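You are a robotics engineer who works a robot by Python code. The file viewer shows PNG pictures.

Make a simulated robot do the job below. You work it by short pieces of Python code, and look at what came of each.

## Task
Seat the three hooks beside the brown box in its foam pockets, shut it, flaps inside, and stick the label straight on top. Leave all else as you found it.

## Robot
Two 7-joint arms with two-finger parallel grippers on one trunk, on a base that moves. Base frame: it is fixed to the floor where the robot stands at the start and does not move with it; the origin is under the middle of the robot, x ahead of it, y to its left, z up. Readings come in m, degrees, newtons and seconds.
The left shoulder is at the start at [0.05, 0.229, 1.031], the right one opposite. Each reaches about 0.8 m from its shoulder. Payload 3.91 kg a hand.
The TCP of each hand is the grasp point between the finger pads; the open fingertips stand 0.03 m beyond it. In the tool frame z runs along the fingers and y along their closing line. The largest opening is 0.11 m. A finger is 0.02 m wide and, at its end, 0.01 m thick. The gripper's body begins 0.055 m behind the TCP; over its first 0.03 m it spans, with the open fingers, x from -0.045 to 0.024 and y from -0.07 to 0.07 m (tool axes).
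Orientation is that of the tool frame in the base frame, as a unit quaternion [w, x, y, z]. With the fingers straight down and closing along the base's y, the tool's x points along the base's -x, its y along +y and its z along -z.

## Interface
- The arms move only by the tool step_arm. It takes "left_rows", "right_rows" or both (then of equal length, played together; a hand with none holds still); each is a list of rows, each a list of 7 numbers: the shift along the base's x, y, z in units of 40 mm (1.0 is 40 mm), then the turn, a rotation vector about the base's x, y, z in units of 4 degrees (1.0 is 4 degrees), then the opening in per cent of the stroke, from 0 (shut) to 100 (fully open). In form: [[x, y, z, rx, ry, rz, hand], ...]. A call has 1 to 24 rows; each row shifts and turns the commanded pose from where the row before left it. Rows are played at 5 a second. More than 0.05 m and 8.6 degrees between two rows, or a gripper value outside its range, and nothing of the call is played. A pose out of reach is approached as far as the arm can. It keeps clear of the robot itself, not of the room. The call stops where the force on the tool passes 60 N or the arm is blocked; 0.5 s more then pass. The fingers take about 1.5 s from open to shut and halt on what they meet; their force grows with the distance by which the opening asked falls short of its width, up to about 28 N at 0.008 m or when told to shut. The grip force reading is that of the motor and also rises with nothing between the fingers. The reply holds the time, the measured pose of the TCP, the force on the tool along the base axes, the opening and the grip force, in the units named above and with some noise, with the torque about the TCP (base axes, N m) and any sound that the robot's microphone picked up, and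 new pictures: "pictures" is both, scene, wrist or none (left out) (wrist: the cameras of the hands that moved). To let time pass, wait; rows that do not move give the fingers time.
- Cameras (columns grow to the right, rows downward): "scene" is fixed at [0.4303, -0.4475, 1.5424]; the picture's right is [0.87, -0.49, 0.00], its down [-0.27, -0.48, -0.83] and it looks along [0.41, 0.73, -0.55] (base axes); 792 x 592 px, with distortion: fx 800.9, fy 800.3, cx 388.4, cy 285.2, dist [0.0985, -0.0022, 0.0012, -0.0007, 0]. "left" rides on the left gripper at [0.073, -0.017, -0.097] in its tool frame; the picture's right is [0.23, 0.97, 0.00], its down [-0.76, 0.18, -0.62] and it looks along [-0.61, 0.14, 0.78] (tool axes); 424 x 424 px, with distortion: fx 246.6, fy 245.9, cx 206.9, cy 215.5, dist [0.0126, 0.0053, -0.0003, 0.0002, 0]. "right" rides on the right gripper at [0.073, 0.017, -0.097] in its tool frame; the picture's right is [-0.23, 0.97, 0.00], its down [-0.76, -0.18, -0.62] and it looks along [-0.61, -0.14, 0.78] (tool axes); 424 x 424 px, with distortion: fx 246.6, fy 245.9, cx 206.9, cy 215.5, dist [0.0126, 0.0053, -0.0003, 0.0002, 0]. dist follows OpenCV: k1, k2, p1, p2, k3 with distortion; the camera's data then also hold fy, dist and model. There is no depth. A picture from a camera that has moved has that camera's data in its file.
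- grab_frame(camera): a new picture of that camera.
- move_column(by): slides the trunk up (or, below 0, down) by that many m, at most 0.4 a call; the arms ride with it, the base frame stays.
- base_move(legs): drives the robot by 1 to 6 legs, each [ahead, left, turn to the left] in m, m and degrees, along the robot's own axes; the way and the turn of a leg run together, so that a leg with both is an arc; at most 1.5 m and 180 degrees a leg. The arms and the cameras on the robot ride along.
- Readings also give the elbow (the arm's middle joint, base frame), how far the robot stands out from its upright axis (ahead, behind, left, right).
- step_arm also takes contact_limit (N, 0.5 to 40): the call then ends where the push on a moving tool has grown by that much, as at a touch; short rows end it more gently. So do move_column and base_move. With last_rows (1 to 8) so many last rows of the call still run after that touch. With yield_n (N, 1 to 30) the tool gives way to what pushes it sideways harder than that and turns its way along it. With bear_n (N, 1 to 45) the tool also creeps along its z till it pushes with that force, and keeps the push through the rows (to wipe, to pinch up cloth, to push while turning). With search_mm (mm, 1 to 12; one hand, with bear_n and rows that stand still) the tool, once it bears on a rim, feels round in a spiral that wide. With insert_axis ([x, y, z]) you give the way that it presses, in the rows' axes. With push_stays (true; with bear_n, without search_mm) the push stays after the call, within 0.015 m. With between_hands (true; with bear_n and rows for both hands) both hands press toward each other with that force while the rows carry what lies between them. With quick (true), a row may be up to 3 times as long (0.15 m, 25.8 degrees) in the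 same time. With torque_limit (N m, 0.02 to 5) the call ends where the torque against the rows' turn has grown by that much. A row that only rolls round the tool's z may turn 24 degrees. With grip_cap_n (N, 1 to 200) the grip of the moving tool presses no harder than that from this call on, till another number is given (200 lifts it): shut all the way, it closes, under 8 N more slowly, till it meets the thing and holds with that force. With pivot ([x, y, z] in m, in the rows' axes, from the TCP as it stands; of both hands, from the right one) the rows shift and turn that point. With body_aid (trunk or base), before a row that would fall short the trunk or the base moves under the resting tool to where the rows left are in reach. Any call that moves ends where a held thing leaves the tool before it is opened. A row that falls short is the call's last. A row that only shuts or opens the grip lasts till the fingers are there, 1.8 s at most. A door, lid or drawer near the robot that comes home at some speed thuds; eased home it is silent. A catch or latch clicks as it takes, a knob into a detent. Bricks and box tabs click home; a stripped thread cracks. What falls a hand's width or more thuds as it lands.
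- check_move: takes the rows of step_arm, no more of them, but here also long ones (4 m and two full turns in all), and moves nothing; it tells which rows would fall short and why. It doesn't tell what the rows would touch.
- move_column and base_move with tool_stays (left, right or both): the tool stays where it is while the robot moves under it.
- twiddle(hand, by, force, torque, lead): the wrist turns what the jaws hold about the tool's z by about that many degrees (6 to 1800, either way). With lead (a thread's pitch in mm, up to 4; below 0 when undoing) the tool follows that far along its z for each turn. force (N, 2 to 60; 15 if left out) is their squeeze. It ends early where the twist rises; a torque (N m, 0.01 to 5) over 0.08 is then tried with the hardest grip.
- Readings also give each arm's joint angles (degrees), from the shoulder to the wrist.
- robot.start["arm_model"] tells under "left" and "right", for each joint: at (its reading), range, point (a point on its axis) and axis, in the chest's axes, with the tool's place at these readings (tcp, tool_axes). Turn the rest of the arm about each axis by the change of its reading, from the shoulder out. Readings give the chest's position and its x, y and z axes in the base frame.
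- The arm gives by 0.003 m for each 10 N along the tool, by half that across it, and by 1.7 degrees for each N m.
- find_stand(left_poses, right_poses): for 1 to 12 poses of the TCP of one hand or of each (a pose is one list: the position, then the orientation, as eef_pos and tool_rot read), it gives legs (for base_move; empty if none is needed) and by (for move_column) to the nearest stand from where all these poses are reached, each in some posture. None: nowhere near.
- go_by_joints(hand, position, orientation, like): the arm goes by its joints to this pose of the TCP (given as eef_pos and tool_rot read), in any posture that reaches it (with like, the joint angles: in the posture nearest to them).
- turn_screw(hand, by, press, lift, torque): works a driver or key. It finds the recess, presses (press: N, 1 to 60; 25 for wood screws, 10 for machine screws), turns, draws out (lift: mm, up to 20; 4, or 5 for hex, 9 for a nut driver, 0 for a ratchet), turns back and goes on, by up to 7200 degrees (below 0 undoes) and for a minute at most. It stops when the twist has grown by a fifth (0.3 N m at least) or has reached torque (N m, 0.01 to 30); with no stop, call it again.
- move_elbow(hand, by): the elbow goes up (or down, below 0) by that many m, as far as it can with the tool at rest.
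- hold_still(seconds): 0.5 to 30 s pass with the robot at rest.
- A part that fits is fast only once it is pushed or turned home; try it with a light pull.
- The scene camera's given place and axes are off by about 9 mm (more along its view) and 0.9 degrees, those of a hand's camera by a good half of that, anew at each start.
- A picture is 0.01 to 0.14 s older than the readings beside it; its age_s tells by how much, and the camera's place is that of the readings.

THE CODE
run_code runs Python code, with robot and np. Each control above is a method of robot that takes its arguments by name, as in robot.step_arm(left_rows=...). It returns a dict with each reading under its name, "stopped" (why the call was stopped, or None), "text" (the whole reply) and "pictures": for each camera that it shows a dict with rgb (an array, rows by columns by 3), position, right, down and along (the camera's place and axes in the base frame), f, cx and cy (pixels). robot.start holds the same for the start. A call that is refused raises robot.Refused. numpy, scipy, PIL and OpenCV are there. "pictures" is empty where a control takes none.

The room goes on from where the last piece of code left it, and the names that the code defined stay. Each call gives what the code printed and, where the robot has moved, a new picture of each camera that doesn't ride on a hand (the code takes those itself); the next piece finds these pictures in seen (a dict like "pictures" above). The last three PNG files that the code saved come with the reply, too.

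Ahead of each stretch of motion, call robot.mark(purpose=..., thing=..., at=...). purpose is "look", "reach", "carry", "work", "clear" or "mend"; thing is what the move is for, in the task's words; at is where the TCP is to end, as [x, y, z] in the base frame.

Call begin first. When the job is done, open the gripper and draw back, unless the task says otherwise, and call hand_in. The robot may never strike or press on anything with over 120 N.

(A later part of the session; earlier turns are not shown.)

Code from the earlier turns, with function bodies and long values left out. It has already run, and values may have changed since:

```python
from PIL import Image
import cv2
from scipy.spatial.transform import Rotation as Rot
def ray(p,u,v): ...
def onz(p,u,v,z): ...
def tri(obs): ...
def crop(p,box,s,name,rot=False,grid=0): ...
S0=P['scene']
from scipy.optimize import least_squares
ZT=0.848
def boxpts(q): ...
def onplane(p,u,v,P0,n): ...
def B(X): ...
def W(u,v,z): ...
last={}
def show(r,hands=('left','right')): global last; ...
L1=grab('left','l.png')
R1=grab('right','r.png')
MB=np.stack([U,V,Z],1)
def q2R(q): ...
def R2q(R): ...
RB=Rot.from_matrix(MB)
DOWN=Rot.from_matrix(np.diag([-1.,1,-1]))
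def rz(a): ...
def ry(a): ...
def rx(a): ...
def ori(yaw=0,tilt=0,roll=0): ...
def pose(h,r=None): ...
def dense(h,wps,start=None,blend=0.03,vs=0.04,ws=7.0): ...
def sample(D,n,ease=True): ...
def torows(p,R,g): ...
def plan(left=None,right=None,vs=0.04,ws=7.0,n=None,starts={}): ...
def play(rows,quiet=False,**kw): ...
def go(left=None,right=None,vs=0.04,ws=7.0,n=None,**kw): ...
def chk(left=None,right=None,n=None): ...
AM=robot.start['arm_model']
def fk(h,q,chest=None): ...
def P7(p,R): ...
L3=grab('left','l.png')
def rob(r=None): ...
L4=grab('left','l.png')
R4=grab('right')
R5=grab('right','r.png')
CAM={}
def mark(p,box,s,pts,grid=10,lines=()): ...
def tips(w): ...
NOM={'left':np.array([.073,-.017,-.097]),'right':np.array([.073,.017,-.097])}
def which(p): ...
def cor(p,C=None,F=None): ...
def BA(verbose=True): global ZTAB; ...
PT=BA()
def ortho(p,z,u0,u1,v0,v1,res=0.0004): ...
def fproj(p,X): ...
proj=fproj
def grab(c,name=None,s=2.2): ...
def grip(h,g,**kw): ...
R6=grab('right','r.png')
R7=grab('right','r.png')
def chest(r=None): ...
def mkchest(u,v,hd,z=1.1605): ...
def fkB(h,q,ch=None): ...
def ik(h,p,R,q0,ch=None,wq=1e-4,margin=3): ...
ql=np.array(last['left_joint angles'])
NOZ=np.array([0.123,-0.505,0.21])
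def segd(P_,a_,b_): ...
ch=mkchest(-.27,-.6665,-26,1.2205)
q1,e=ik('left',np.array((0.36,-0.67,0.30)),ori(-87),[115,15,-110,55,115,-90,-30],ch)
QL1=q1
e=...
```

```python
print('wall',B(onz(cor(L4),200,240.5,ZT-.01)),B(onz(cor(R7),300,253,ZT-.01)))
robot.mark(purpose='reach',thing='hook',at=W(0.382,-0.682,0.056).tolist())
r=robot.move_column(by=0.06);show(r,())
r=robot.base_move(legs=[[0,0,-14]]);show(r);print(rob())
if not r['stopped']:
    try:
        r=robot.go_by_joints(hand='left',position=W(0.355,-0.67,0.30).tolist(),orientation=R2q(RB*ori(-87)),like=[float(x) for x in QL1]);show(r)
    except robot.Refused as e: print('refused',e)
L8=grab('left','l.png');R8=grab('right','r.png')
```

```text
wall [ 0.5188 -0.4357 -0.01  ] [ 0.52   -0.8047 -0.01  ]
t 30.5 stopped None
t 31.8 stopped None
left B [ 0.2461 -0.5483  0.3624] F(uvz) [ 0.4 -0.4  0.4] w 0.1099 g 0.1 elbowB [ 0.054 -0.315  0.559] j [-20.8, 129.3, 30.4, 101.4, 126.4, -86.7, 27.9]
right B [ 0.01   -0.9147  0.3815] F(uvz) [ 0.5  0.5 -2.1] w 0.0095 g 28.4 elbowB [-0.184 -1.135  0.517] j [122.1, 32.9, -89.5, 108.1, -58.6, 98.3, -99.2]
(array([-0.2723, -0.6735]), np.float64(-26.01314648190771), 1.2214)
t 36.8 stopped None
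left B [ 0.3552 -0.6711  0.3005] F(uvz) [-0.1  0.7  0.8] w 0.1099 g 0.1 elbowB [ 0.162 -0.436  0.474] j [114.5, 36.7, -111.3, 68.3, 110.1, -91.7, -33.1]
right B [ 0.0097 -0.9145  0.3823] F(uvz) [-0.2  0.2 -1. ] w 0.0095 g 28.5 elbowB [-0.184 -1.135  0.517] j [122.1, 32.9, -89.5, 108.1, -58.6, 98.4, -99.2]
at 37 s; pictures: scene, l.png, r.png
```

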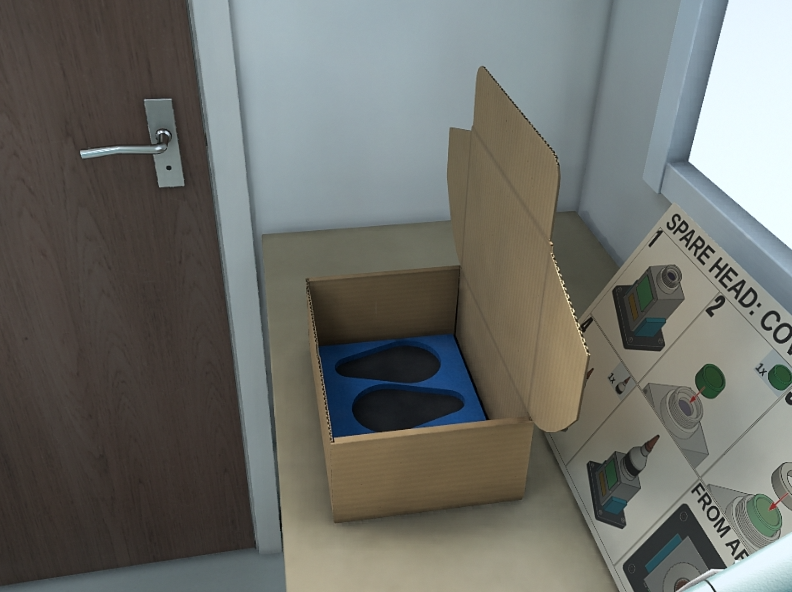

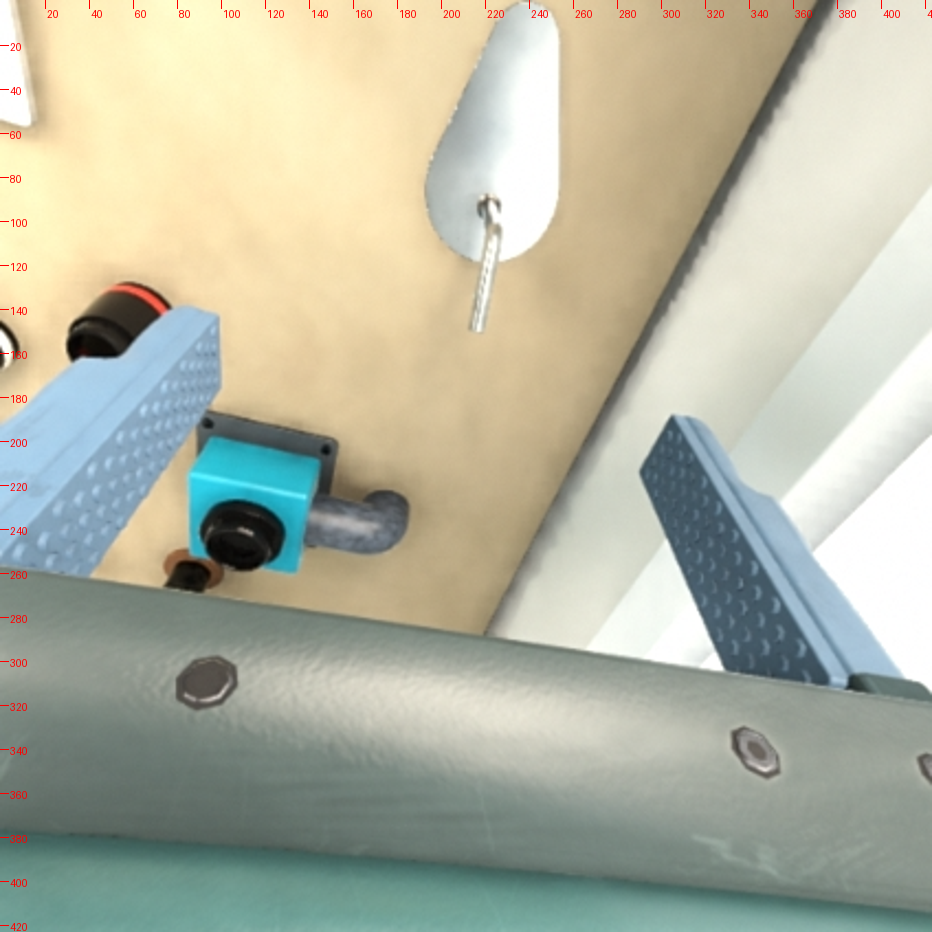

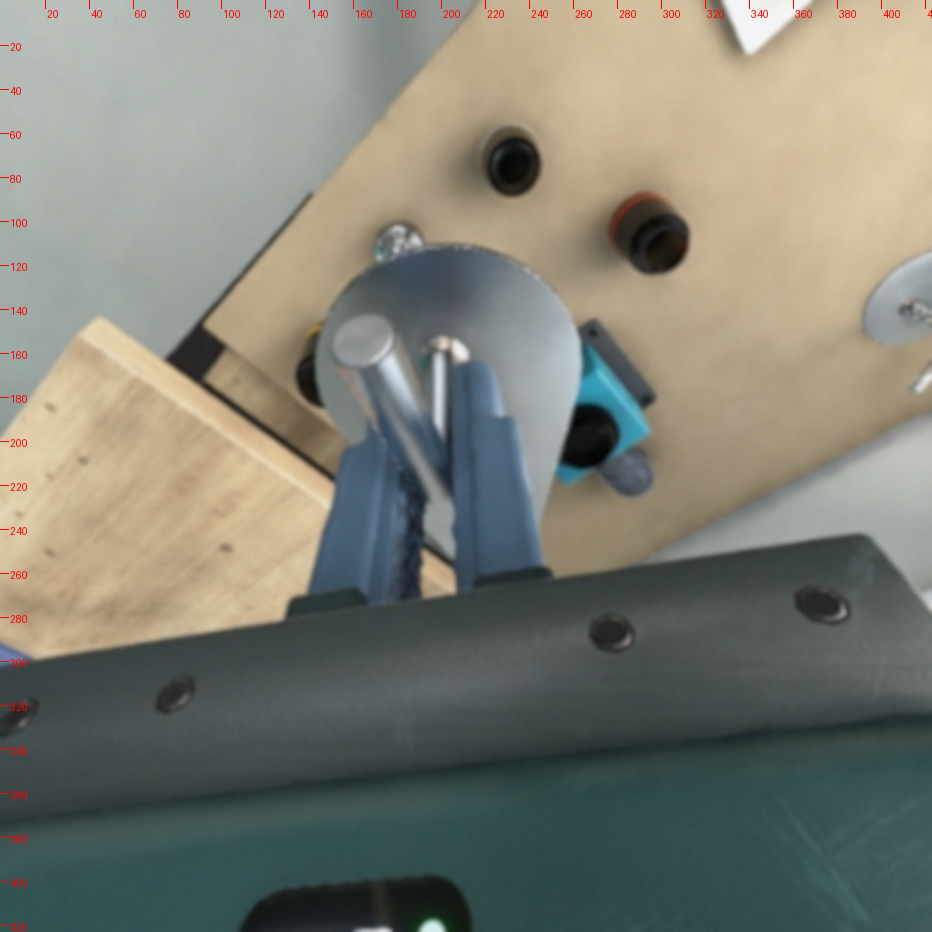

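```python
print(B(onz(cor(L8),222,93,ZT-.007)),B(onz(cor(L8),224,104,ZT+.054)),B(onz(cor(L8),216.5,149,ZT+.079)),B(onz(cor(L8),238,0,ZT-.007)))
wp=[((0.381,-0.682,0.19),ori(-87),45),((0.381,-0.682,0.135),ori(-87),32)]
chk(left=wp+[((0.382,-0.682,0.056),)])
r=go(left=wp,vs=0.035)
L9=grab('left','l.png')
print(proj(cor(L9),np.array([W(*PT[k]) for k in ('h2foot','h2knee','h2end')])))
```

```text
[ 0.3791 -0.6757 -0.007 ] [ 0.3789 -0.6759  0.054 ] [ 0.384  -0.7258  0.079 ] [ 0.3656 -0.5744 -0.007 ]
every row is in reach
t 38.4 stopped None
left B [ 0.3802 -0.6822  0.1344] F(uvz) [ 0.4 -0.8 -0.7] w 0.0352 g 0.0 elbowB [ 0.183 -0.466  0.396] j [96.3, 32.7, -113.5, 60.8, 104.9, -75.7, -35.8]
left joints allow a turn about the tool's z of [130.0, -210.0]
[[209.0144 114.4141]
 [210.7539 142.7423]
 [193.5391 217.1821]]
at 38 s; pictures: scene, l.png
```

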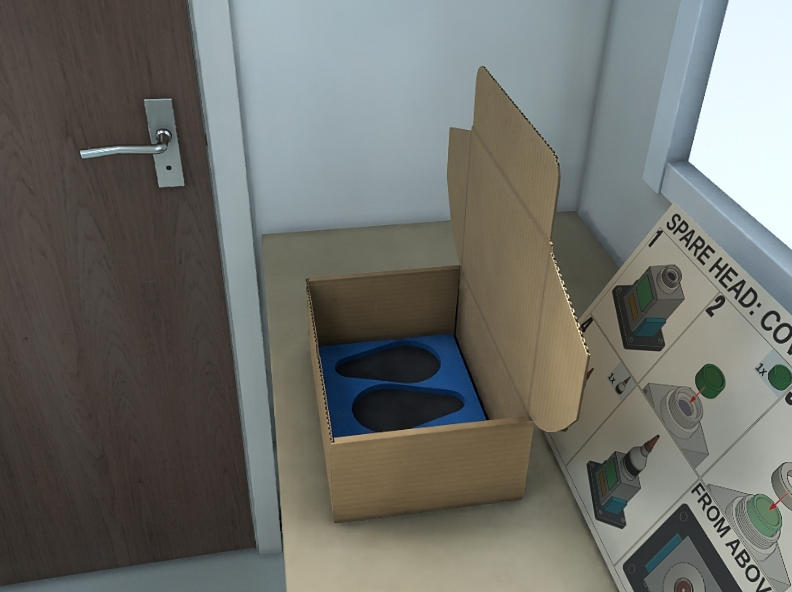

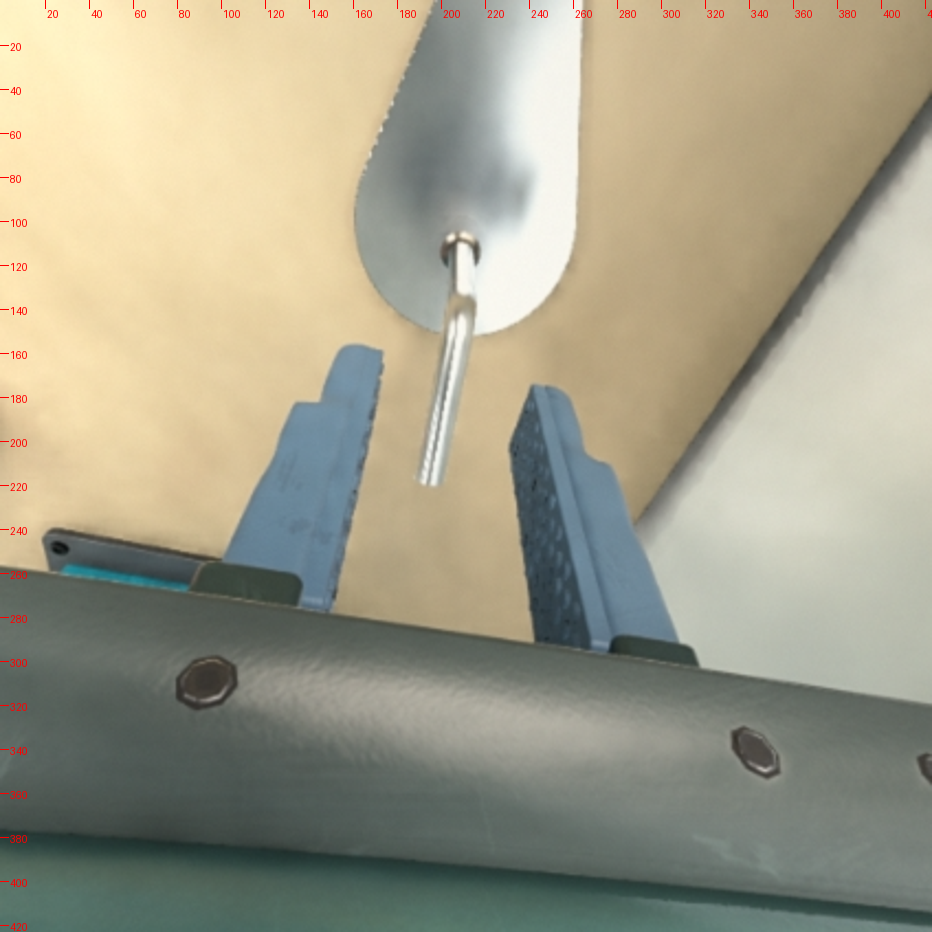

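```python
print(B(onz(cor(L9),208.5,112.5,ZT-.007)),B(onz(cor(L9),209,140,ZT+.054)),B(onz(cor(L9),195,218,ZT+.079)))
r=go(left=[((0.381,-0.6805,0.055),ori(-86),24)],vs=0.025)
r=grip('left',0)
L10=grab('left','l.png')
```

```text
[ 0.3796 -0.6755 -0.007 ] [ 0.3808 -0.6772  0.054 ] [ 0.3854 -0.7278  0.079 ]
t 39.8 stopped None
left B [ 0.382  -0.6807  0.0549] F(uvz) [-0.   0.1  0.4] w 0.0271 g 0.1 elbowB [ 0.185 -0.48   0.358] j [87.9, 30.4, -114.8, 56.0, 103.5, -67.3, -36.6]
left joints allow a turn about the tool's z of [130.0, -210.0]
t 40.6 stopped None
left B [ 0.3819 -0.6812  0.0551] F(uvz) [ 0.1 -0.4  0.2] w 0.0096 g 27.6 elbowB [ 0.185 -0.48   0.358] j [87.9, 30.3, -114.8, 55.9, 103.6, -67.4, -36.7]
left joints allow a turn about the tool's z of [130.0, -210.0]
at 41 s; pictures: scene, l.png
```

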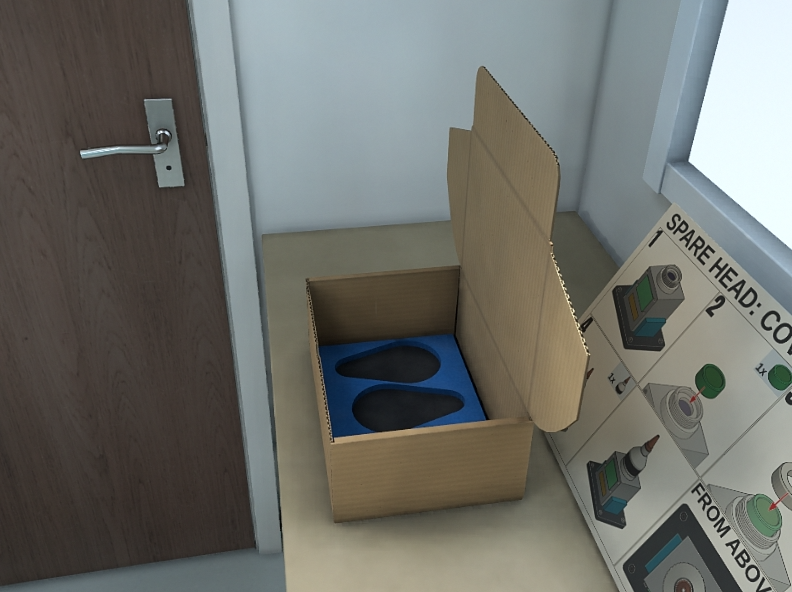

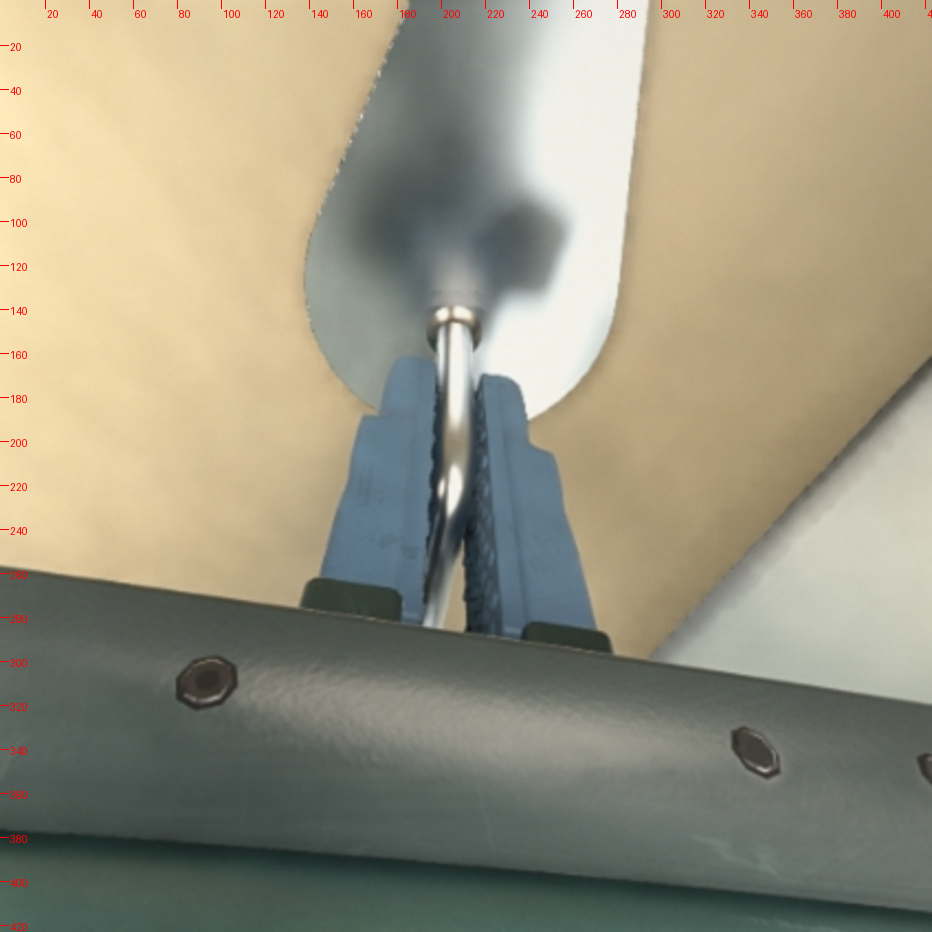

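```python
def legs(*poses):
    p,h,_=rob();out=[]
    for u_,v_,h2 in poses:
        d=rz(-h).apply([u_-p[0],v_-p[1],0])[:2];th=np.radians(h2-h)
        if abs(th)>1e-4: d=np.linalg.solve(np.array([[np.sin(th),-(1-np.cos(th))],[1-np.cos(th),np.sin(th)]])/th,d)
        out.append([float(d[0]),float(d[1]),float(h2-h)]);p=np.array([u_,v_]);h=h2
    return out
ch=mkchest(-.335,0.0,7,1.2214)
for h,t,y,q0 in (('right',(0.08,0.177,0.065),0,[90,-10,-110,60,-70,75,-100]),('right',(0.08,0.177,0.22),0,[90,-10,-110,60,-70,75,-100]),('right',(0.135,0.085,0.065),0,[90,-10,-110,60,-70,75,-100]),('right',(0.255,-0.432,0.055),-95,[90,30,-110,60,-70,75,-100]),('left',(0.135,0.27,0.065),0,last['left_joint angles'])):
    q_,e=ik(h,np.array(t),ori(y),q0,ch);pts=fkB(h,q_,ch)[2];print(h,t,q_.round(0),e.round(4),pts[3].round(3),round(segd(NOZ,pts[3],pts[5]),3))
robot.mark(purpose='carry',thing='hook',at=W(0.135,0.27,0.065).tolist())
r=go(left=[((0.378,-0.68,0.12),None,None,0.03),((0.32,-0.67,0.28),ori(-60)),((0.193,-0.633,0.34),ori(-30))])
L11=grab('left')
print(legs((-0.365,-0.52,0),(-0.335,0.0,7)))
```

```text
right (0.08, 0.177, 0.065) [  90.  -13. -115.   65.  -79.   68.  -97.] 0.0 [ 0.027 -0.098  0.366] 0.446
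right (0.08, 0.177, 0.22) [ 106.   -9. -103.   70.  -70.   81.  -97.] 0.0 [ 0.024 -0.116  0.45 ] 0.468
right (0.135, 0.085, 0.065) [  92.    2. -116.   74.  -80.   66. -104.] 0.0 [ 0.05  -0.177  0.375] 0.374
right (0.255, -0.432, 0.055) [  87.   52. -116.   50.  -73.   68.  -82.] 0.0 [-0.025 -0.426  0.354] 0.11
left (0.135, 0.27, 0.065) [  95.   37. -120.   88.   95.  -63.   42.] 0.0 [-0.078  0.436  0.387] 0.776
t 43.4 stopped None
left B [ 0.1923 -0.6308  0.3393] F(uvz) [ 0.3  0.4 -2.7] w 0.0096 g 28.2 elbowB [ 0.114 -0.343  0.502] j [132.7, 53.1, -112.9, 110.3, 116.6, -93.5, 48.8]
left joints allow a turn about the tool's z of [220.0, -130.0]
[[-0.12597448855331367, 0.12985044461817133, 26.01314648190771], [0.06172766746602925, 0.517520439000765, 7.0]]
at 43 s; pictures: scene
```

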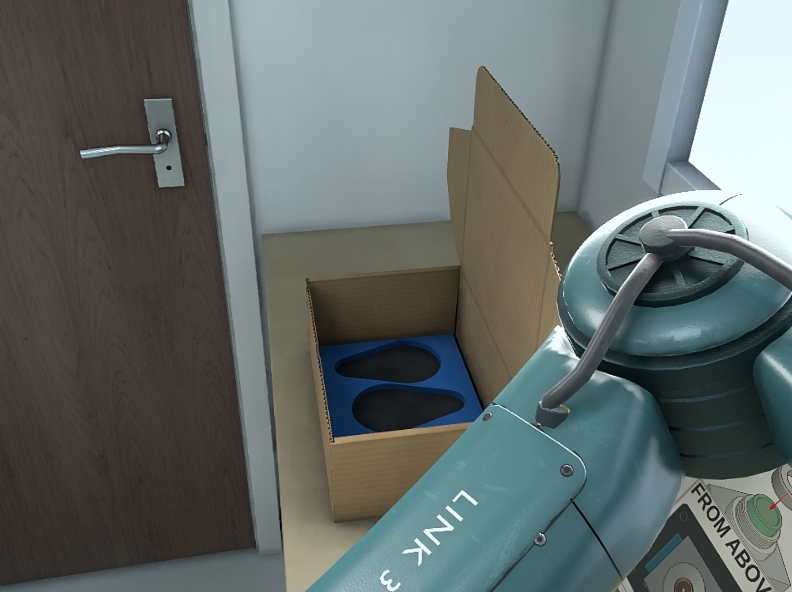

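```python
r=robot.base_move(legs=legs((-0.365,-0.52,0),(-0.342,0.01,5)));show(r);print(rob())
STAND=4
L12=grab('left','l.png');R12=grab('right','r.png')
```

```text
t 49.7 stopped None
left B [0.0265 0.2812 0.3394] F(uvz) [-0.5 -0.3 -1.7] w 0.0096 g 27.4 elbowB [-0.19   0.49   0.503] j [132.6, 53.2, -112.8, 110.2, 116.7, -93.2, 48.6]
right B [ 0.0172 -0.0561  0.3816] F(uvz) [ 0.5 -1.1 -2.6] w 0.0095 g 27.7 elbowB [-0.035 -0.343  0.517] j [122.2, 32.8, -89.5, 108.0, -58.5, 98.4, -99.3]
(array([-0.3518,  0.0044]), np.float64(5.486853518092289), 1.2205)
at 50 s; pictures: scene, l.png, r.png
```

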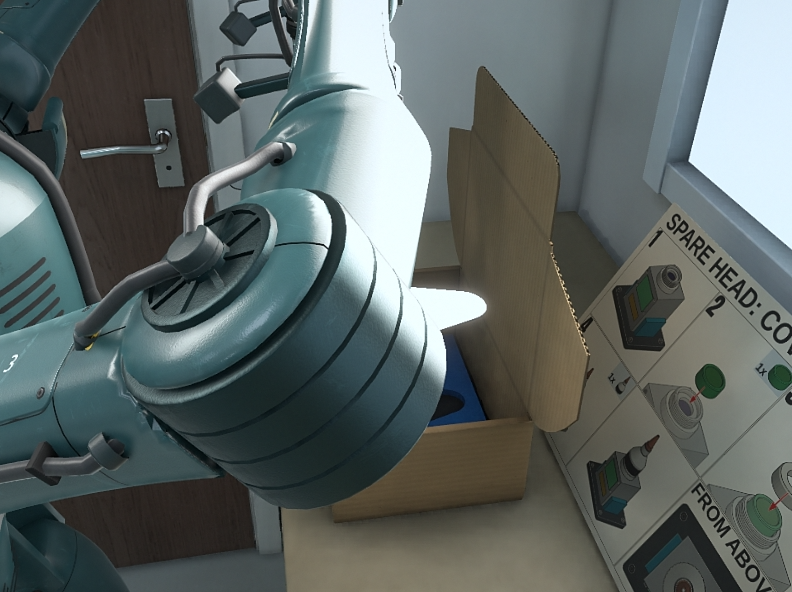

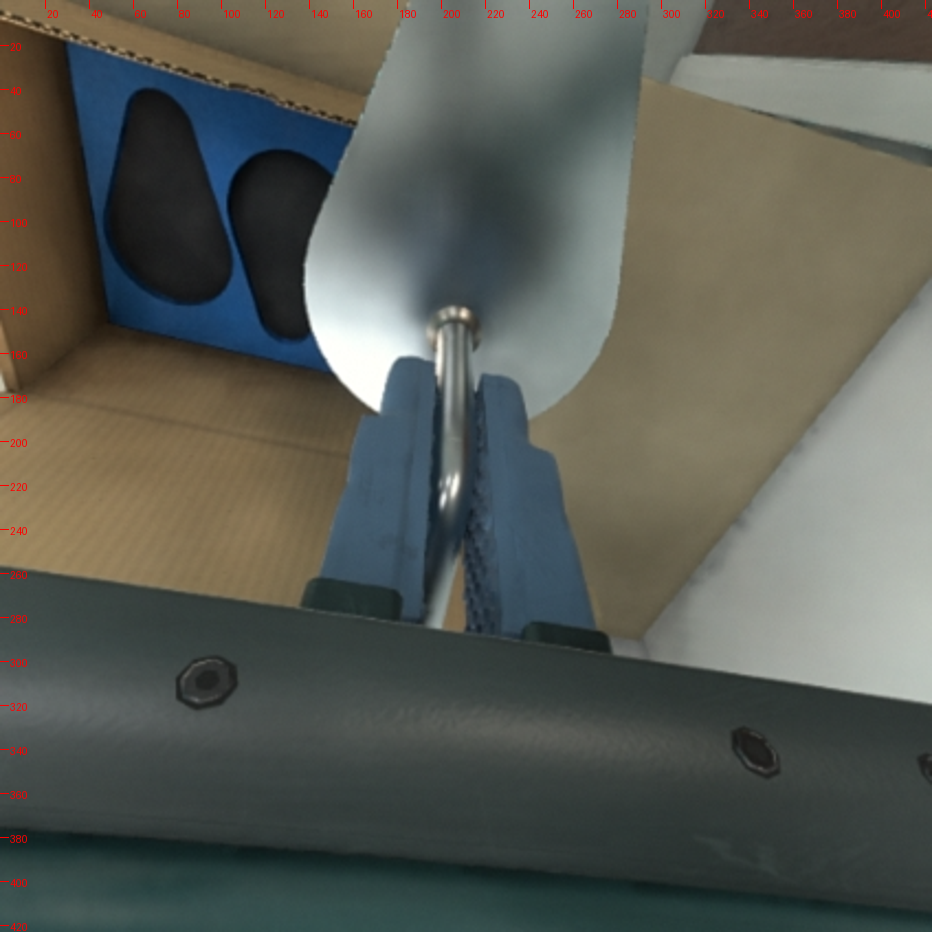

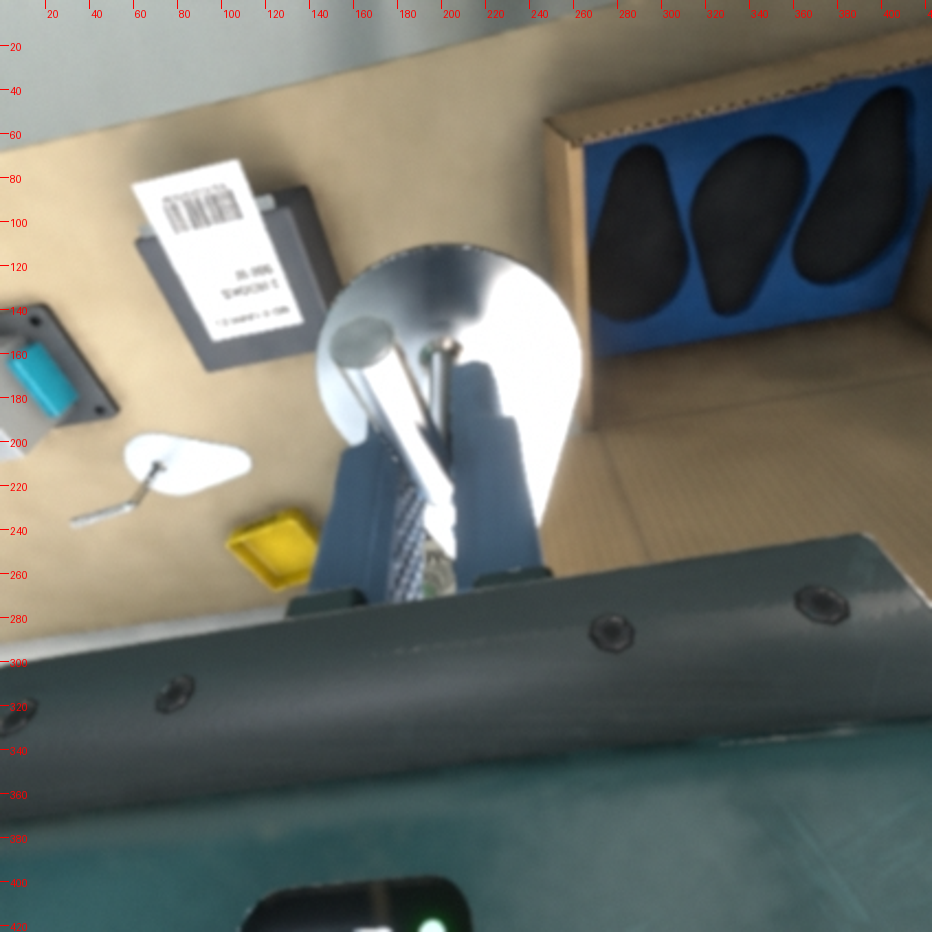

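```python
from scipy.ndimage import map_coordinates,gaussian_filter
def tear(q,n=120):
    x,y,th,R,r,d=q;ph=np.arccos((R-r)/d)
    A=np.linspace(ph,2*np.pi-ph,50);Bb=np.linspace(-ph,ph,18)
    big=np.c_[R*np.cos(A),R*np.sin(A)];sm=np.c_[d+r*np.cos(Bb),r*np.sin(Bb)]
    l1=np.linspace(big[-1],sm[0],26)[1:-1];l2=np.linspace(sm[-1],big[0],26)[1:-1]
    Pp=np.r_[big,l1,sm,l2];an=np.r_[A,[-ph]*24,Bb,[ph]*24];N=np.c_[np.cos(an+th),np.sin(an+th)]
    c,s=np.cos(th),np.sin(th);return Pp@np.array([[c,s],[-s,c]])+[x,y],N
def sdf(q,X):
    x,y,th,R,r,d=q;c,s=np.cos(th),np.sin(th);D=X-[x,y];px=D@[c,s];py=np.abs(D@[-s,c])
    b=(R-r)/d;a_=np.sqrt(1-b*b);k=px*a_-py*b
    return np.where(k<0,np.hypot(px,py)-R,np.where(k>a_*d,np.hypot(px-d,py)-r,px*b+py*a_-R))
def camB(p):
    q=dict(cor(p));q['position']=B(q['position'])
    for k in('right','down','along'): q[k]=MB.T@q[k]
    return q
def back(c,px,z):
    K=np.array([[c['f'],0,c['cx']],[0,c['fy'],c['cy']],[0,0,1]])
    n=cv2.undistortPoints(np.asarray(px,float).reshape(-1,1,2),K,np.array(c['dist'],float))[:,0]
    d=n[:,:1]*c['right']+n[:,1:]*c['down']+c['along'];return (c['position']+d*((z-c['position'][2])/d[:,2:]))[:,:2]
def edges(c,rgb,q,z,rng=0.006,mode='pocket',thr=3,mask=None):
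    Pp,N=tear(q);ts=np.linspace(-rng,rng,61);out=[];im=gaussian_filter(rgb.astype(float),(.6,.6,0))
    for p_,n_ in zip(Pp,N):
        X=np.c_[p_+ts[:,None]*n_,np.full(61,z)];px=fproj(c,X)
        if px.min()<1 or px[:,0].max()>rgb.shape[1]-2 or px[:,1].max()>rgb.shape[0]-2: continue
        if mask is not None and not mask(px[30]): continue
        col=np.stack([map_coordinates(im[...,k],[px[:,1],px[:,0]],order=3,prefilter=False) for k in range(3)],1)
        st=np.linalg.norm(px[1]-px[0])
        if mode=='pocket':
            g=np.gradient(col[:,2]+col[:,1]*1.5)/st;i=g.argmax();o=col[min(60,i+int(1.5/st))];inn=col[max(0,i-int(2/st))]
            if not(o[2]>o[0]*1.7 and inn.max()<90): continue
        else:
            g=np.linalg.norm(np.gradient(col,axis=0),axis=1)/st;i=g.argmax()
        if g[i]>thr and 0<i<60: out.append(px[i])
    return np.array(out).reshape(-1,2)
views={'S0':S0,'L1':L1,'R1':R1,'L3':L3,'L12':L12,'R12':R12}
zf=0.008
Image.fromarray(np.vstack([np.hstack([ortho(p,zf,0,0.22,0.02,0.335,.0006) for p in l]) for l in ((S0,L1,R1),(L3,L12,R12))])).save('a.png')
```

```text
at 50 s; pictures: a.png
```

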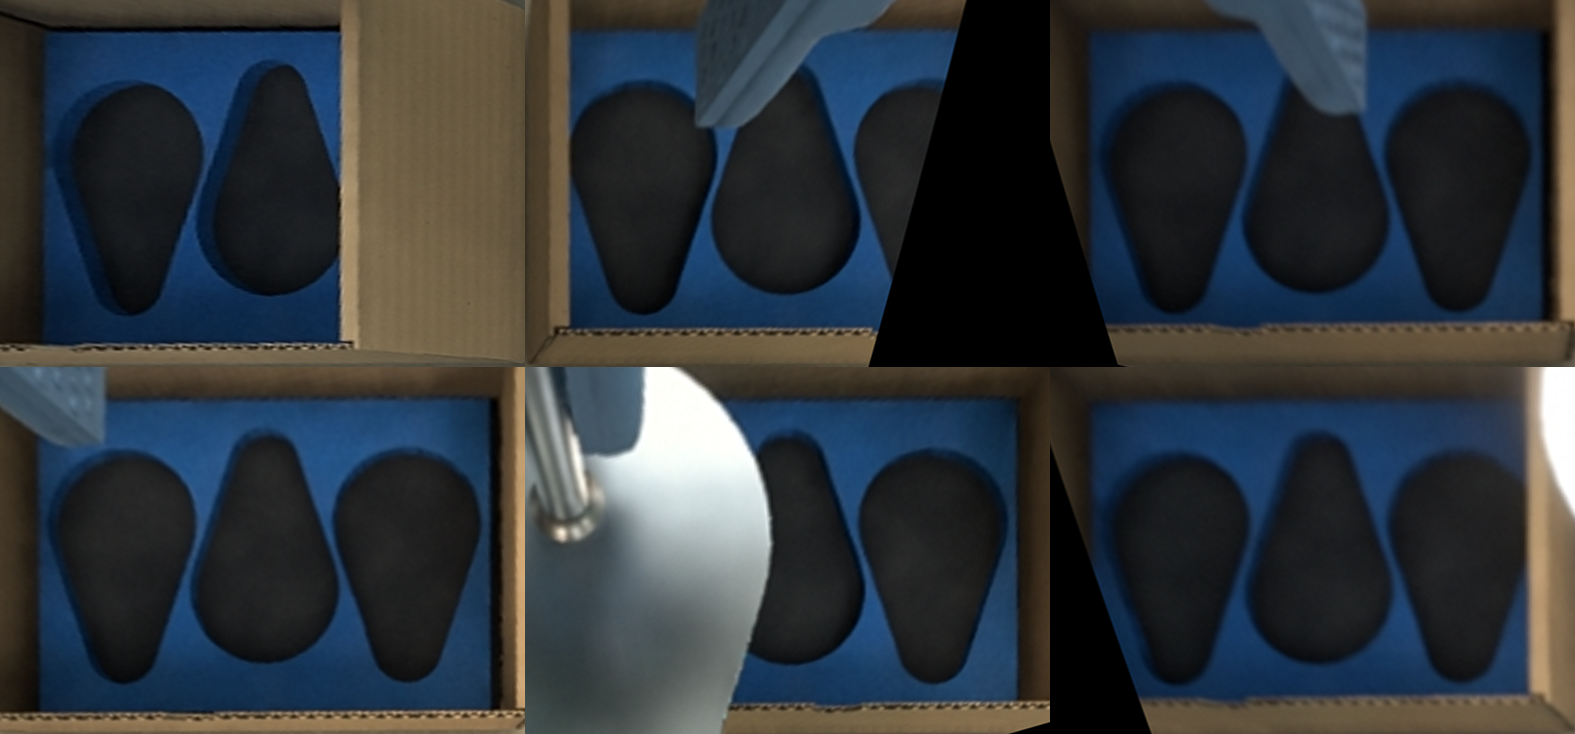

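```python
def pockets(g):
    uc,vc,th,sp,du,R,r,d=g;c,s=np.cos(th),np.sin(th);M=np.array([[c,-s],[s,c]])
    return [np.r_[[uc,vc]+M@[du,-sp],th+np.pi,R,r,d],np.r_[[uc,vc]+M@[-du,0],th,R,r,d],np.r_[[uc,vc]+M@[du,sp],th+np.pi,R,r,d]]
def psdf(g,X): return np.min([sdf(q,X) for q in pockets(g)],0)
G0=np.array([0.1075,0.176,0,0.0853,0.0197,0.0448,0.019,0.079])
def fitview(p,g0,zf=0.008,dep=0.008,free=(0,1,2,3,4,5,6,7)):
    c=camB(p);rgb=p['rgb'].astype(float);H,Wd=rgb.shape[:2]
    pp=fproj(c,np.array([[u_,v_,zf] for u_ in(.01,.2) for v_ in(.035,.315)]));x0,y0=np.maximum(pp.min(0),0).astype(int);x1,y1=np.minimum(pp.max(0),[Wd,H]).astype(int)
    xx,yy=np.meshgrid(np.arange(x0,x1),np.arange(y0,y1));px=np.c_[xx.ravel(),yy.ravel()];sub=rgb[y0:y1,x0:x1]
    Xt=back(c,px,zf);Xb=back(c,px,zf-dep);pix=np.linalg.norm(Xt.reshape(*xx.shape,2)[len(xx)//2,1]-Xt.reshape(*xx.shape,2)[len(xx)//2,0])
    ok=(sub[...,0]<62)&(sub[...,2]>=sub[...,0]-8);ok=cv2.erode(ok.astype(np.uint8),np.ones((7,7)))>0
    m=ok.ravel()&(np.abs(psdf(g0,Xt))<0.009);y=(sub[...,2]-sub[...,0]).ravel()[m];Xm=(Xt[m]-[.1,.17])*10
    poly=np.c_[np.ones(m.sum()),Xm,Xm**2,Xm[:,0]*Xm[:,1]];free=list(free)
    def f(x):
        g=g0.copy();g[free]=x[:-1];sg=x[-1]
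        t=np.clip(psdf(g,Xt)/pix+.5,0,1);b=np.clip(psdf(g,Xb)/pix+.5,0,1);w=np.clip(b-t,0,1)
        t=gaussian_filter(t.reshape(xx.shape),sg).ravel()[m];w=gaussian_filter(w.reshape(xx.shape),sg).ravel()[m]
        A=np.c_[poly*t[:,None],poly[:,:3]*w[:,None],np.ones(len(t))];return A@np.linalg.lstsq(A,y,rcond=None)[0]-y
    s=least_squares(f,np.r_[g0[free],1.0],x_scale=np.r_[[.001]*len(free),.3],diff_step=None,loss='soft_l1',f_scale=4)
    g=g0.copy();g[free]=s.x[:-1];return g,s.x[-1],np.sqrt(np.mean(s.fun**2)),m.sum()
for n in ('L3','R1'): print(n,*fitview(views[n],G0))
G1=fitview(L3,G0)[0]
for n,p in views.items(): print(n,*fitview(p,G1,free=(0,1,2)))
def fitplate(c,rgb,q,z,free=(0,1,2),mask=None):
    q=np.array(q,float);free=list(free)
    for rng in (0.006,0.003):
        e=edges(c,rgb,q,z,rng,'plate',mask=mask);X=back(c,e,z)
        def f(x): q2=q.copy();q2[free]=x;return sdf(q2,X)
        s=least_squares(f,q[free],loss='cauchy',f_scale=.0004);q[free]=s.x
    return q,np.median(np.abs(s.fun)),len(e)
for n,p,q in (('L8',L8,[.379,-.669,np.radians(96),.043,.017,.079]),('L4',L4,[.254,-.422,np.radians(85),.043,.017,.079]),('R5',R5,[.251,-.682,np.radians(-93),.043,.017,.079])):
    print(n,*fitplate(camB(p),p['rgb'],q,-.007,free=range(6)))
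```

```text
L3 [0.1068 0.1766 0.0034 0.0856 0.0198 0.0447 0.0207 0.0753] 1.2789197322390744 4.358501674841117 7179
R1 [0.1082 0.1759 0.0041 0.0853 0.0195 0.0444 0.0204 0.0749] 1.5351001084073868 4.719617193761466 7617
S0 [ 0.1073  0.1722 -0.0021  0.0856  0.0198  0.0447  0.0207  0.0753] 1.1618306891507408 4.794548423201497 4329
L1 [0.1079 0.1789 0.0013 0.0856 0.0198 0.0447 0.0207 0.0753] 1.2630324898924303 4.894367060396538 6087
R1 [0.1085 0.1761 0.006  0.0856 0.0198 0.0447 0.0207 0.0753] 1.5864269439454486 4.832332986306406 7644
L3 [0.1069 0.1766 0.0035 0.0856 0.0198 0.0447 0.0207 0.0753] 1.283544073362173 4.372762315814815 7109
L12 [0.1062 0.1759 0.0009 0.0856 0.0198 0.0447 0.0207 0.0753] 1.2534652864634388 3.6491253394024854 4313
R12 [0.1061 0.1744 0.0076 0.0856 0.0198 0.0447 0.0207 0.0753] 1.4936413083045832 4.343902613760878 5730
L8 [ 0.3784 -0.6688  1.6515  0.0439  0.0199  0.076 ] 0.00014533432934726864 105
L4 [ 0.2551 -0.4193  1.4706  0.0433  0.02    0.0749] 0.00015194678908382955 114
code26:12: RuntimeWarning: invalid value encountered in sqrt
  b=(R-r)/d;a_=np.sqrt(1-b*b);k=px*a_-py*b
R5 [ 0.2516 -0.6826 -1.657   0.0436  0.0195  0.075 ] 0.00019574038678593988 104
at 50 s; pictures: none, as the robot has not moved
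```

```python
SH=[.0435,.0197,.075]
cl=cor(CAM['left']);cr=cor(CAM['right'])
ml=lambda px: not(168<px[0]<243 and px[1]>155)
mr=lambda px: px[1]<190 or (px[0]>246 and px[1]<232)
for z in (0.060,0.062,0.064):
    print('L',z,*fitplate(cl,L12['rgb'],[.012,0,0]+SH,z,mask=ml),*fitplate(cl,L12['rgb'],[.012,0,0]+SH,z,free=(0,1,2,3,4),mask=ml))
    print('R',z,*fitplate(cr,R6['rgb'],[-.012,0,np.pi]+SH,z,mask=mr),*fitplate(cr,R6['rgb'],[-.012,0,np.pi]+SH,z,free=(0,1,2,3),mask=mr))
for p in (R7,R8,R12): print(*fitplate(cr,p['rgb'],[-.012,0,np.pi]+SH,.062,free=(0,1,2,3),mask=mr))
for p in (L10,L11): print(*fitplate(cl,p['rgb'],[.012,0,0]+SH,.062,mask=ml))
ql_=fitplate(cl,L12['rgb'],[.012,0,0]+SH,.062,mask=ml)[0];qr_=fitplate(cr,R6['rgb'],[-.012,0,np.pi]+SH,.062,mask=mr)[0]
def outl(c,q,z): Pp=tear(q)[0];Pp=np.r_[Pp,Pp[:1]];return fproj(c,np.c_[Pp,np.full(len(Pp),z)])
mark(L12,(100,0,320,280),4,[],lines=[outl(cl,ql_,.062)]).save('a.png');mark(R12,(100,80,320,290),4,[],lines=[outl(cr,qr_,.062)]).save('b.png')
```

```text
L 0.06 [ 0.0108 -0.0005  0.0036  0.0435  0.0197  0.075 ] 0.00024895689609486654 70 [ 0.0127 -0.0006  0.0062  0.0427  0.0192  0.075 ] 9.543408446403834e-05 68
R 0.06 [-0.0114 -0.0003  3.1747  0.0435  0.0197  0.075 ] 0.0003268672511808589 64 [-0.0105  0.0002  3.1691  0.0427  0.0197  0.075 ] 0.0001263898579238823 65
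L 0.062 [ 0.0121 -0.0004  0.0063  0.0435  0.0197  0.075 ] 0.0001621807825789856 69 [ 0.012  -0.0004  0.0061  0.0433  0.0198  0.075 ] 9.855389019596678e-05 70
R 0.062 [-0.0119 -0.0001  3.1667  0.0435  0.0197  0.075 ] 0.00019388892647367179 65 [-0.0115 -0.0001  3.1594  0.0432  0.0197  0.075 ] 9.245350752799808e-05 65
L 0.064 [ 0.0122 -0.0002  0.0101  0.0435  0.0197  0.075 ] 0.0002686997926018182 70 [ 0.0113 -0.0002  0.0052  0.0439  0.0204  0.075 ] 8.795099393132597e-05 70
R 0.064 [-0.0123 -0.0003  3.149   0.0435  0.0197  0.075 ] 0.00018406322241767623 66 [-0.0126 -0.0003  3.1516  0.0437  0.0197  0.075 ] 0.00010006551343515885 65
[-0.012  -0.0004  3.1531  0.0432  0.0197  0.075 ] 8.61325692204512e-05 65
[-0.0123 -0.0002  3.1544  0.0434  0.0197  0.075 ] 0.0001898965820636908 65
[-0.0123 -0.0001  3.1507  0.0432  0.0197  0.075 ] 0.00016108807189772756 65
[ 0.0117 -0.0005  0.0082  0.0435  0.0197  0.075 ] 0.00014644156251821666 70
[ 0.0122 -0.0004  0.0018  0.0435  0.0197  0.075 ] 0.0001843834644527434 68
at 50 s; pictures: a.png, b.png
```

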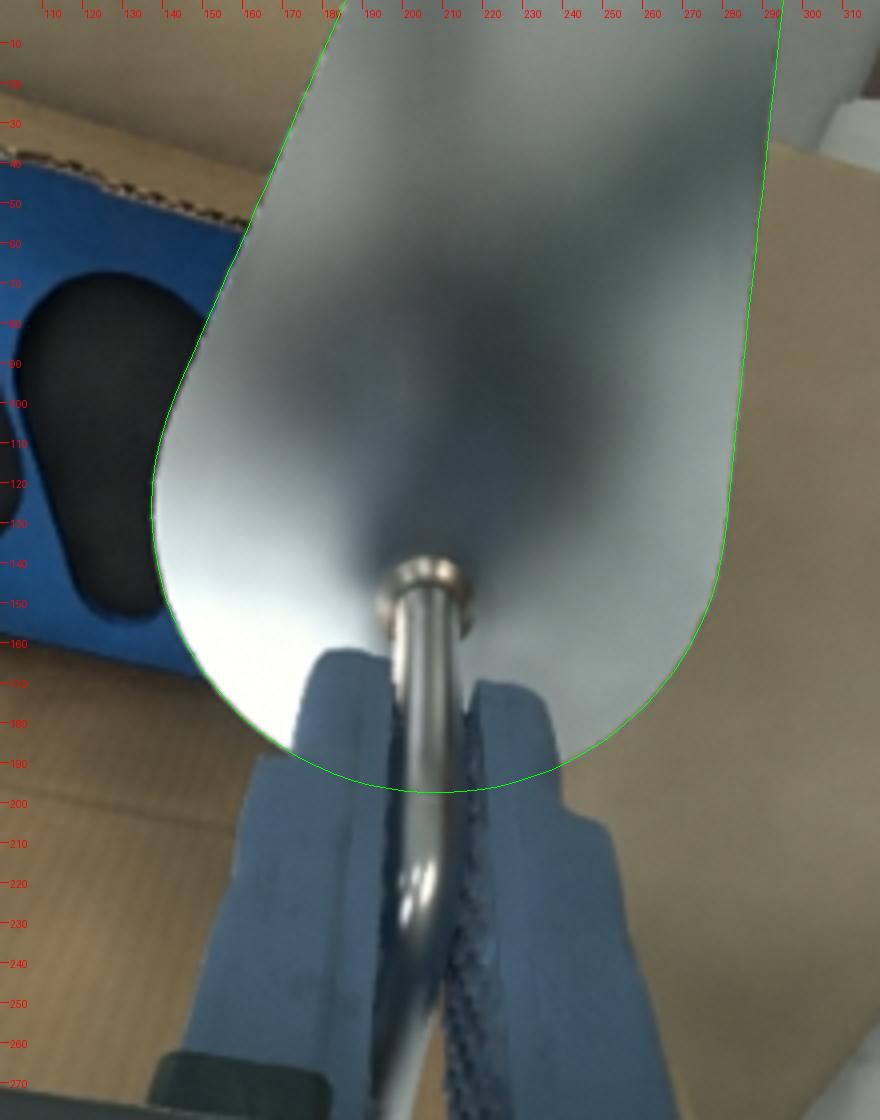

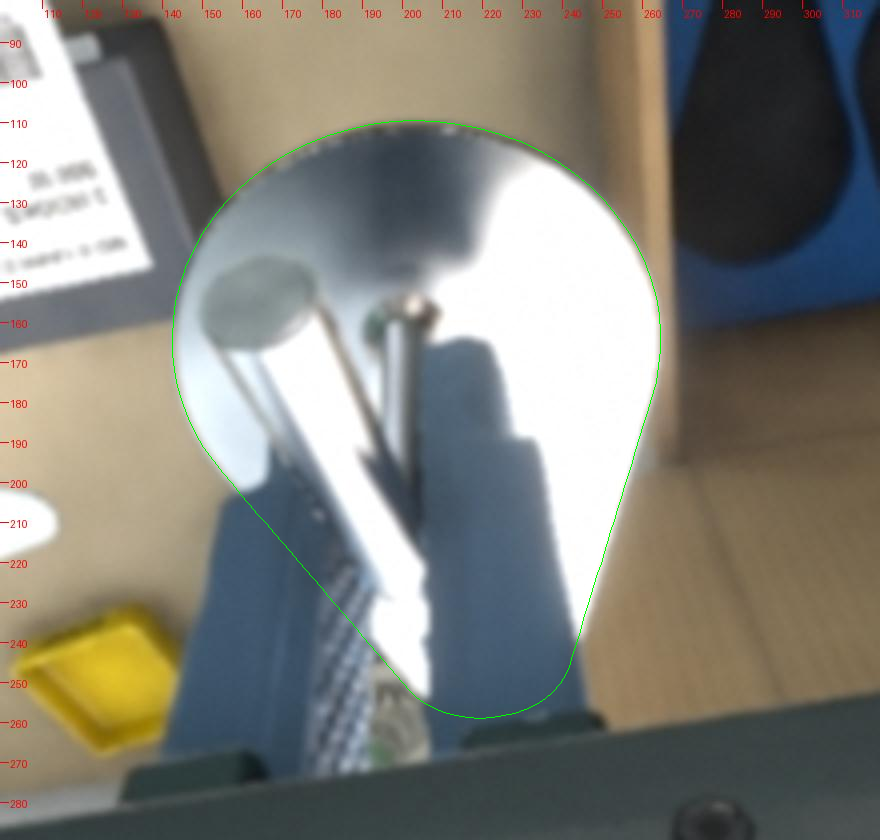

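```python
G=G1.copy();G[:3]=[0.1064,0.1759,0.002]
def target(i,q):
    pk=pockets(G)[i];yaw=np.degrees(pk[2]+q[2]-np.pi);yaw=(yaw+180)%360-180
    return pk[:2]-ori(yaw).apply([q[0],q[1],0])[:2],yaw
QL=np.array([.012,-.0004,.006]+SH);QR=np.array([-.012,-.0003,np.pi+.01]+SH)
t,yaw=target(2,QL);print(t,yaw)
wp=[((0.11,0.266,0.26),ori(yaw)),((*t,0.19),),((*t,0.088),None,None,0.03)]
chk(left=wp)
r=go(left=wp)
L13=grab('left');print(L13['tool'][0])
mark(L13,(0,0,424,300),3,[],grid=20,lines=[outl(camB(L13),q,.008) for q in pockets(G)]).save('a.png')
print(fitview(L13,G,free=(0,1,2)))
```

```text
[0.138 0.262] 0.4583662361046379
every row is in reach
t 52.2 stopped None
left B [0.1367 0.2616 0.0879] F(uvz) [ 0.1  0.7 -2.7] w 0.0096 g 27.9 elbowB [-0.079  0.428  0.402] j [99.0, 35.9, -121.2, 87.4, 99.0, -64.7, 42.5]
left joints allow a turn about the tool's z of [210.0, -130.0]
[0.1379 0.2621 0.0897]
(array([ 0.1072,  0.1773, -0.0009,  0.0856,  0.0198,  0.0447,  0.0207,  0.0753]), np.float64(1.2970068426892618), np.float64(6.619727049811001), np.int64(10842))
at 52 s; pictures: scene, a.png
```

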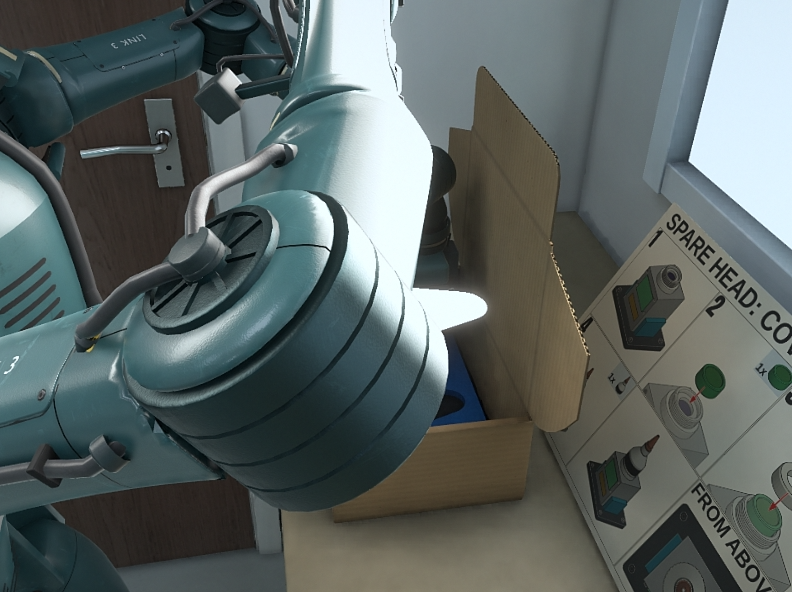

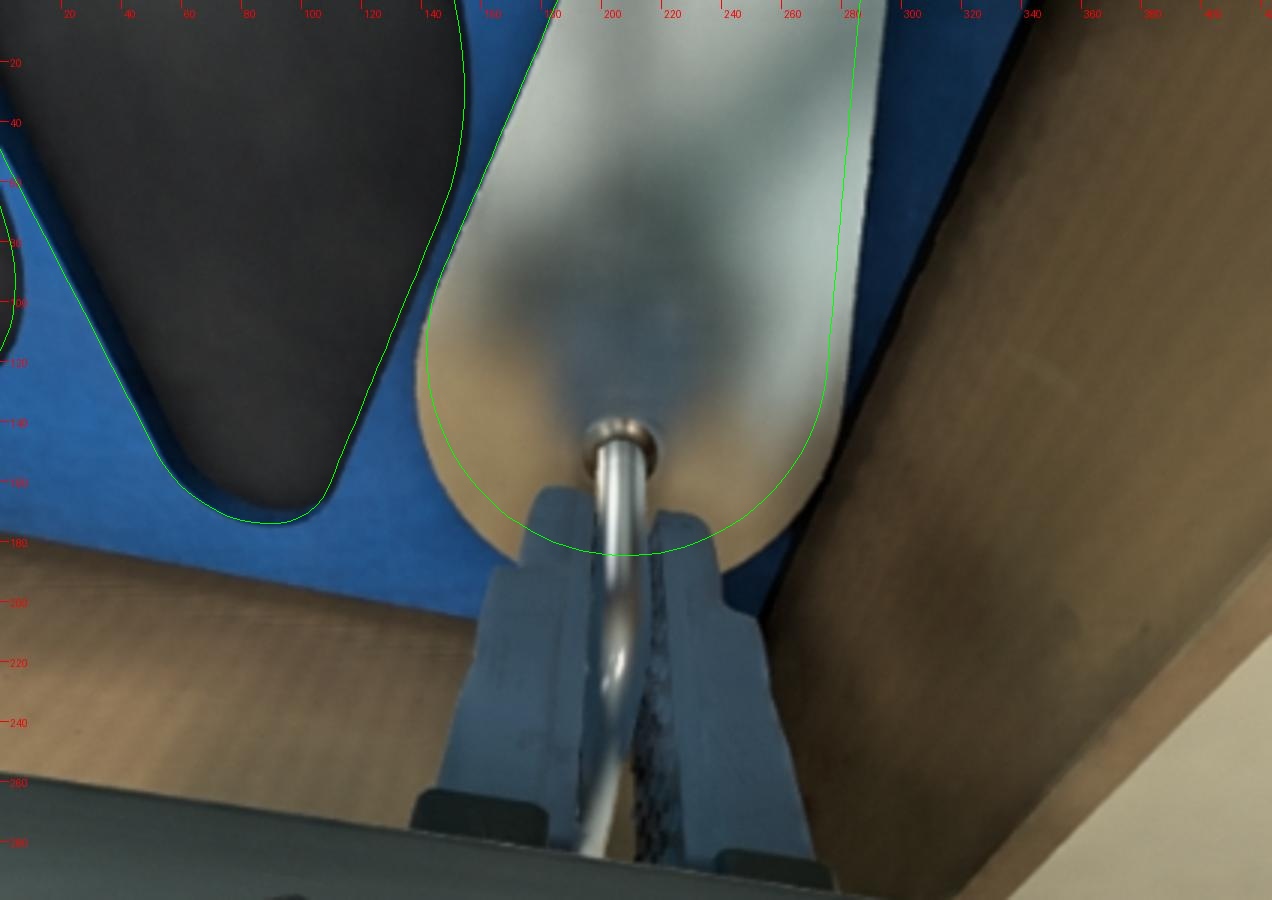

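```python
def grabn(c,n=8,name=None,s=2.2):
    ps=[robot.grab_frame(camera=c)['pictures'][c] for i in range(n)];p=dict(ps[0])
    for k in('position','right','down','along'): p[k]=np.mean([q[k] for q in ps],0)
    p['sd']=np.std([q['position'] for q in ps],0)
    p['rgb']=np.mean([q['rgb'] for q in ps],0).round().astype(np.uint8)
    if c!='scene':
        p['name']=c;p['stand']=STAND
        M=np.stack([p['right'],p['down'],p['along']],1);C=CAM[c];Mc=np.stack([C['right'],C['down'],C['along']],1)
        R=Rot.from_matrix(M@Mc.T);p['tool']=(B(p['position']-R.apply(NOM[c])),RB.inv()*R)
    if name: crop(p,(0,0,p['rgb'].shape[1],p['rgb'].shape[0]),s,name,grid=20)
    return p
L13=grabn('left');print(L13['tool'][0],(L13['tool'][1]*DOWN.inv()).as_rotvec(degrees=True),L13['sd'])
for zf in (0.004,0.006,0.008,0.010): print(zf,fitview(L13,G,zf=zf,free=(0,1)))
print(robot.grab_frame(camera='left').keys())
```

```text
[0.1379 0.2621 0.0897] [ 0.1997 -0.2567  0.2256] [0. 0. 0.]
0.004 (array([0.109 , 0.1755, 0.002 , 0.0856, 0.0198, 0.0447, 0.0207, 0.0753]), np.float64(1.7617354543187473), np.float64(11.532119334359587), np.int64(10623))
0.006 (array([0.108 , 0.1764, 0.002 , 0.0856, 0.0198, 0.0447, 0.0207, 0.0753]), np.float64(1.4716101267207549), np.float64(8.390079608254153), np.int64(10720))
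0.008 (array([0.107 , 0.1773, 0.002 , 0.0856, 0.0198, 0.0447, 0.0207, 0.0753]), np.float64(1.2859660024684851), np.float64(6.659414619694033), np.int64(10847))
0.01 (array([0.1057, 0.178 , 0.002 , 0.0856, 0.0198, 0.0447, 0.0207, 0.0753]), np.float64(1.4313342436156542), np.float64(8.686468403813612), np.int64(10994))
dict_keys(['stopped', 'text', 'taken', 'pictures'])
at 52 s; pictures: none, as the robot has not moved
```

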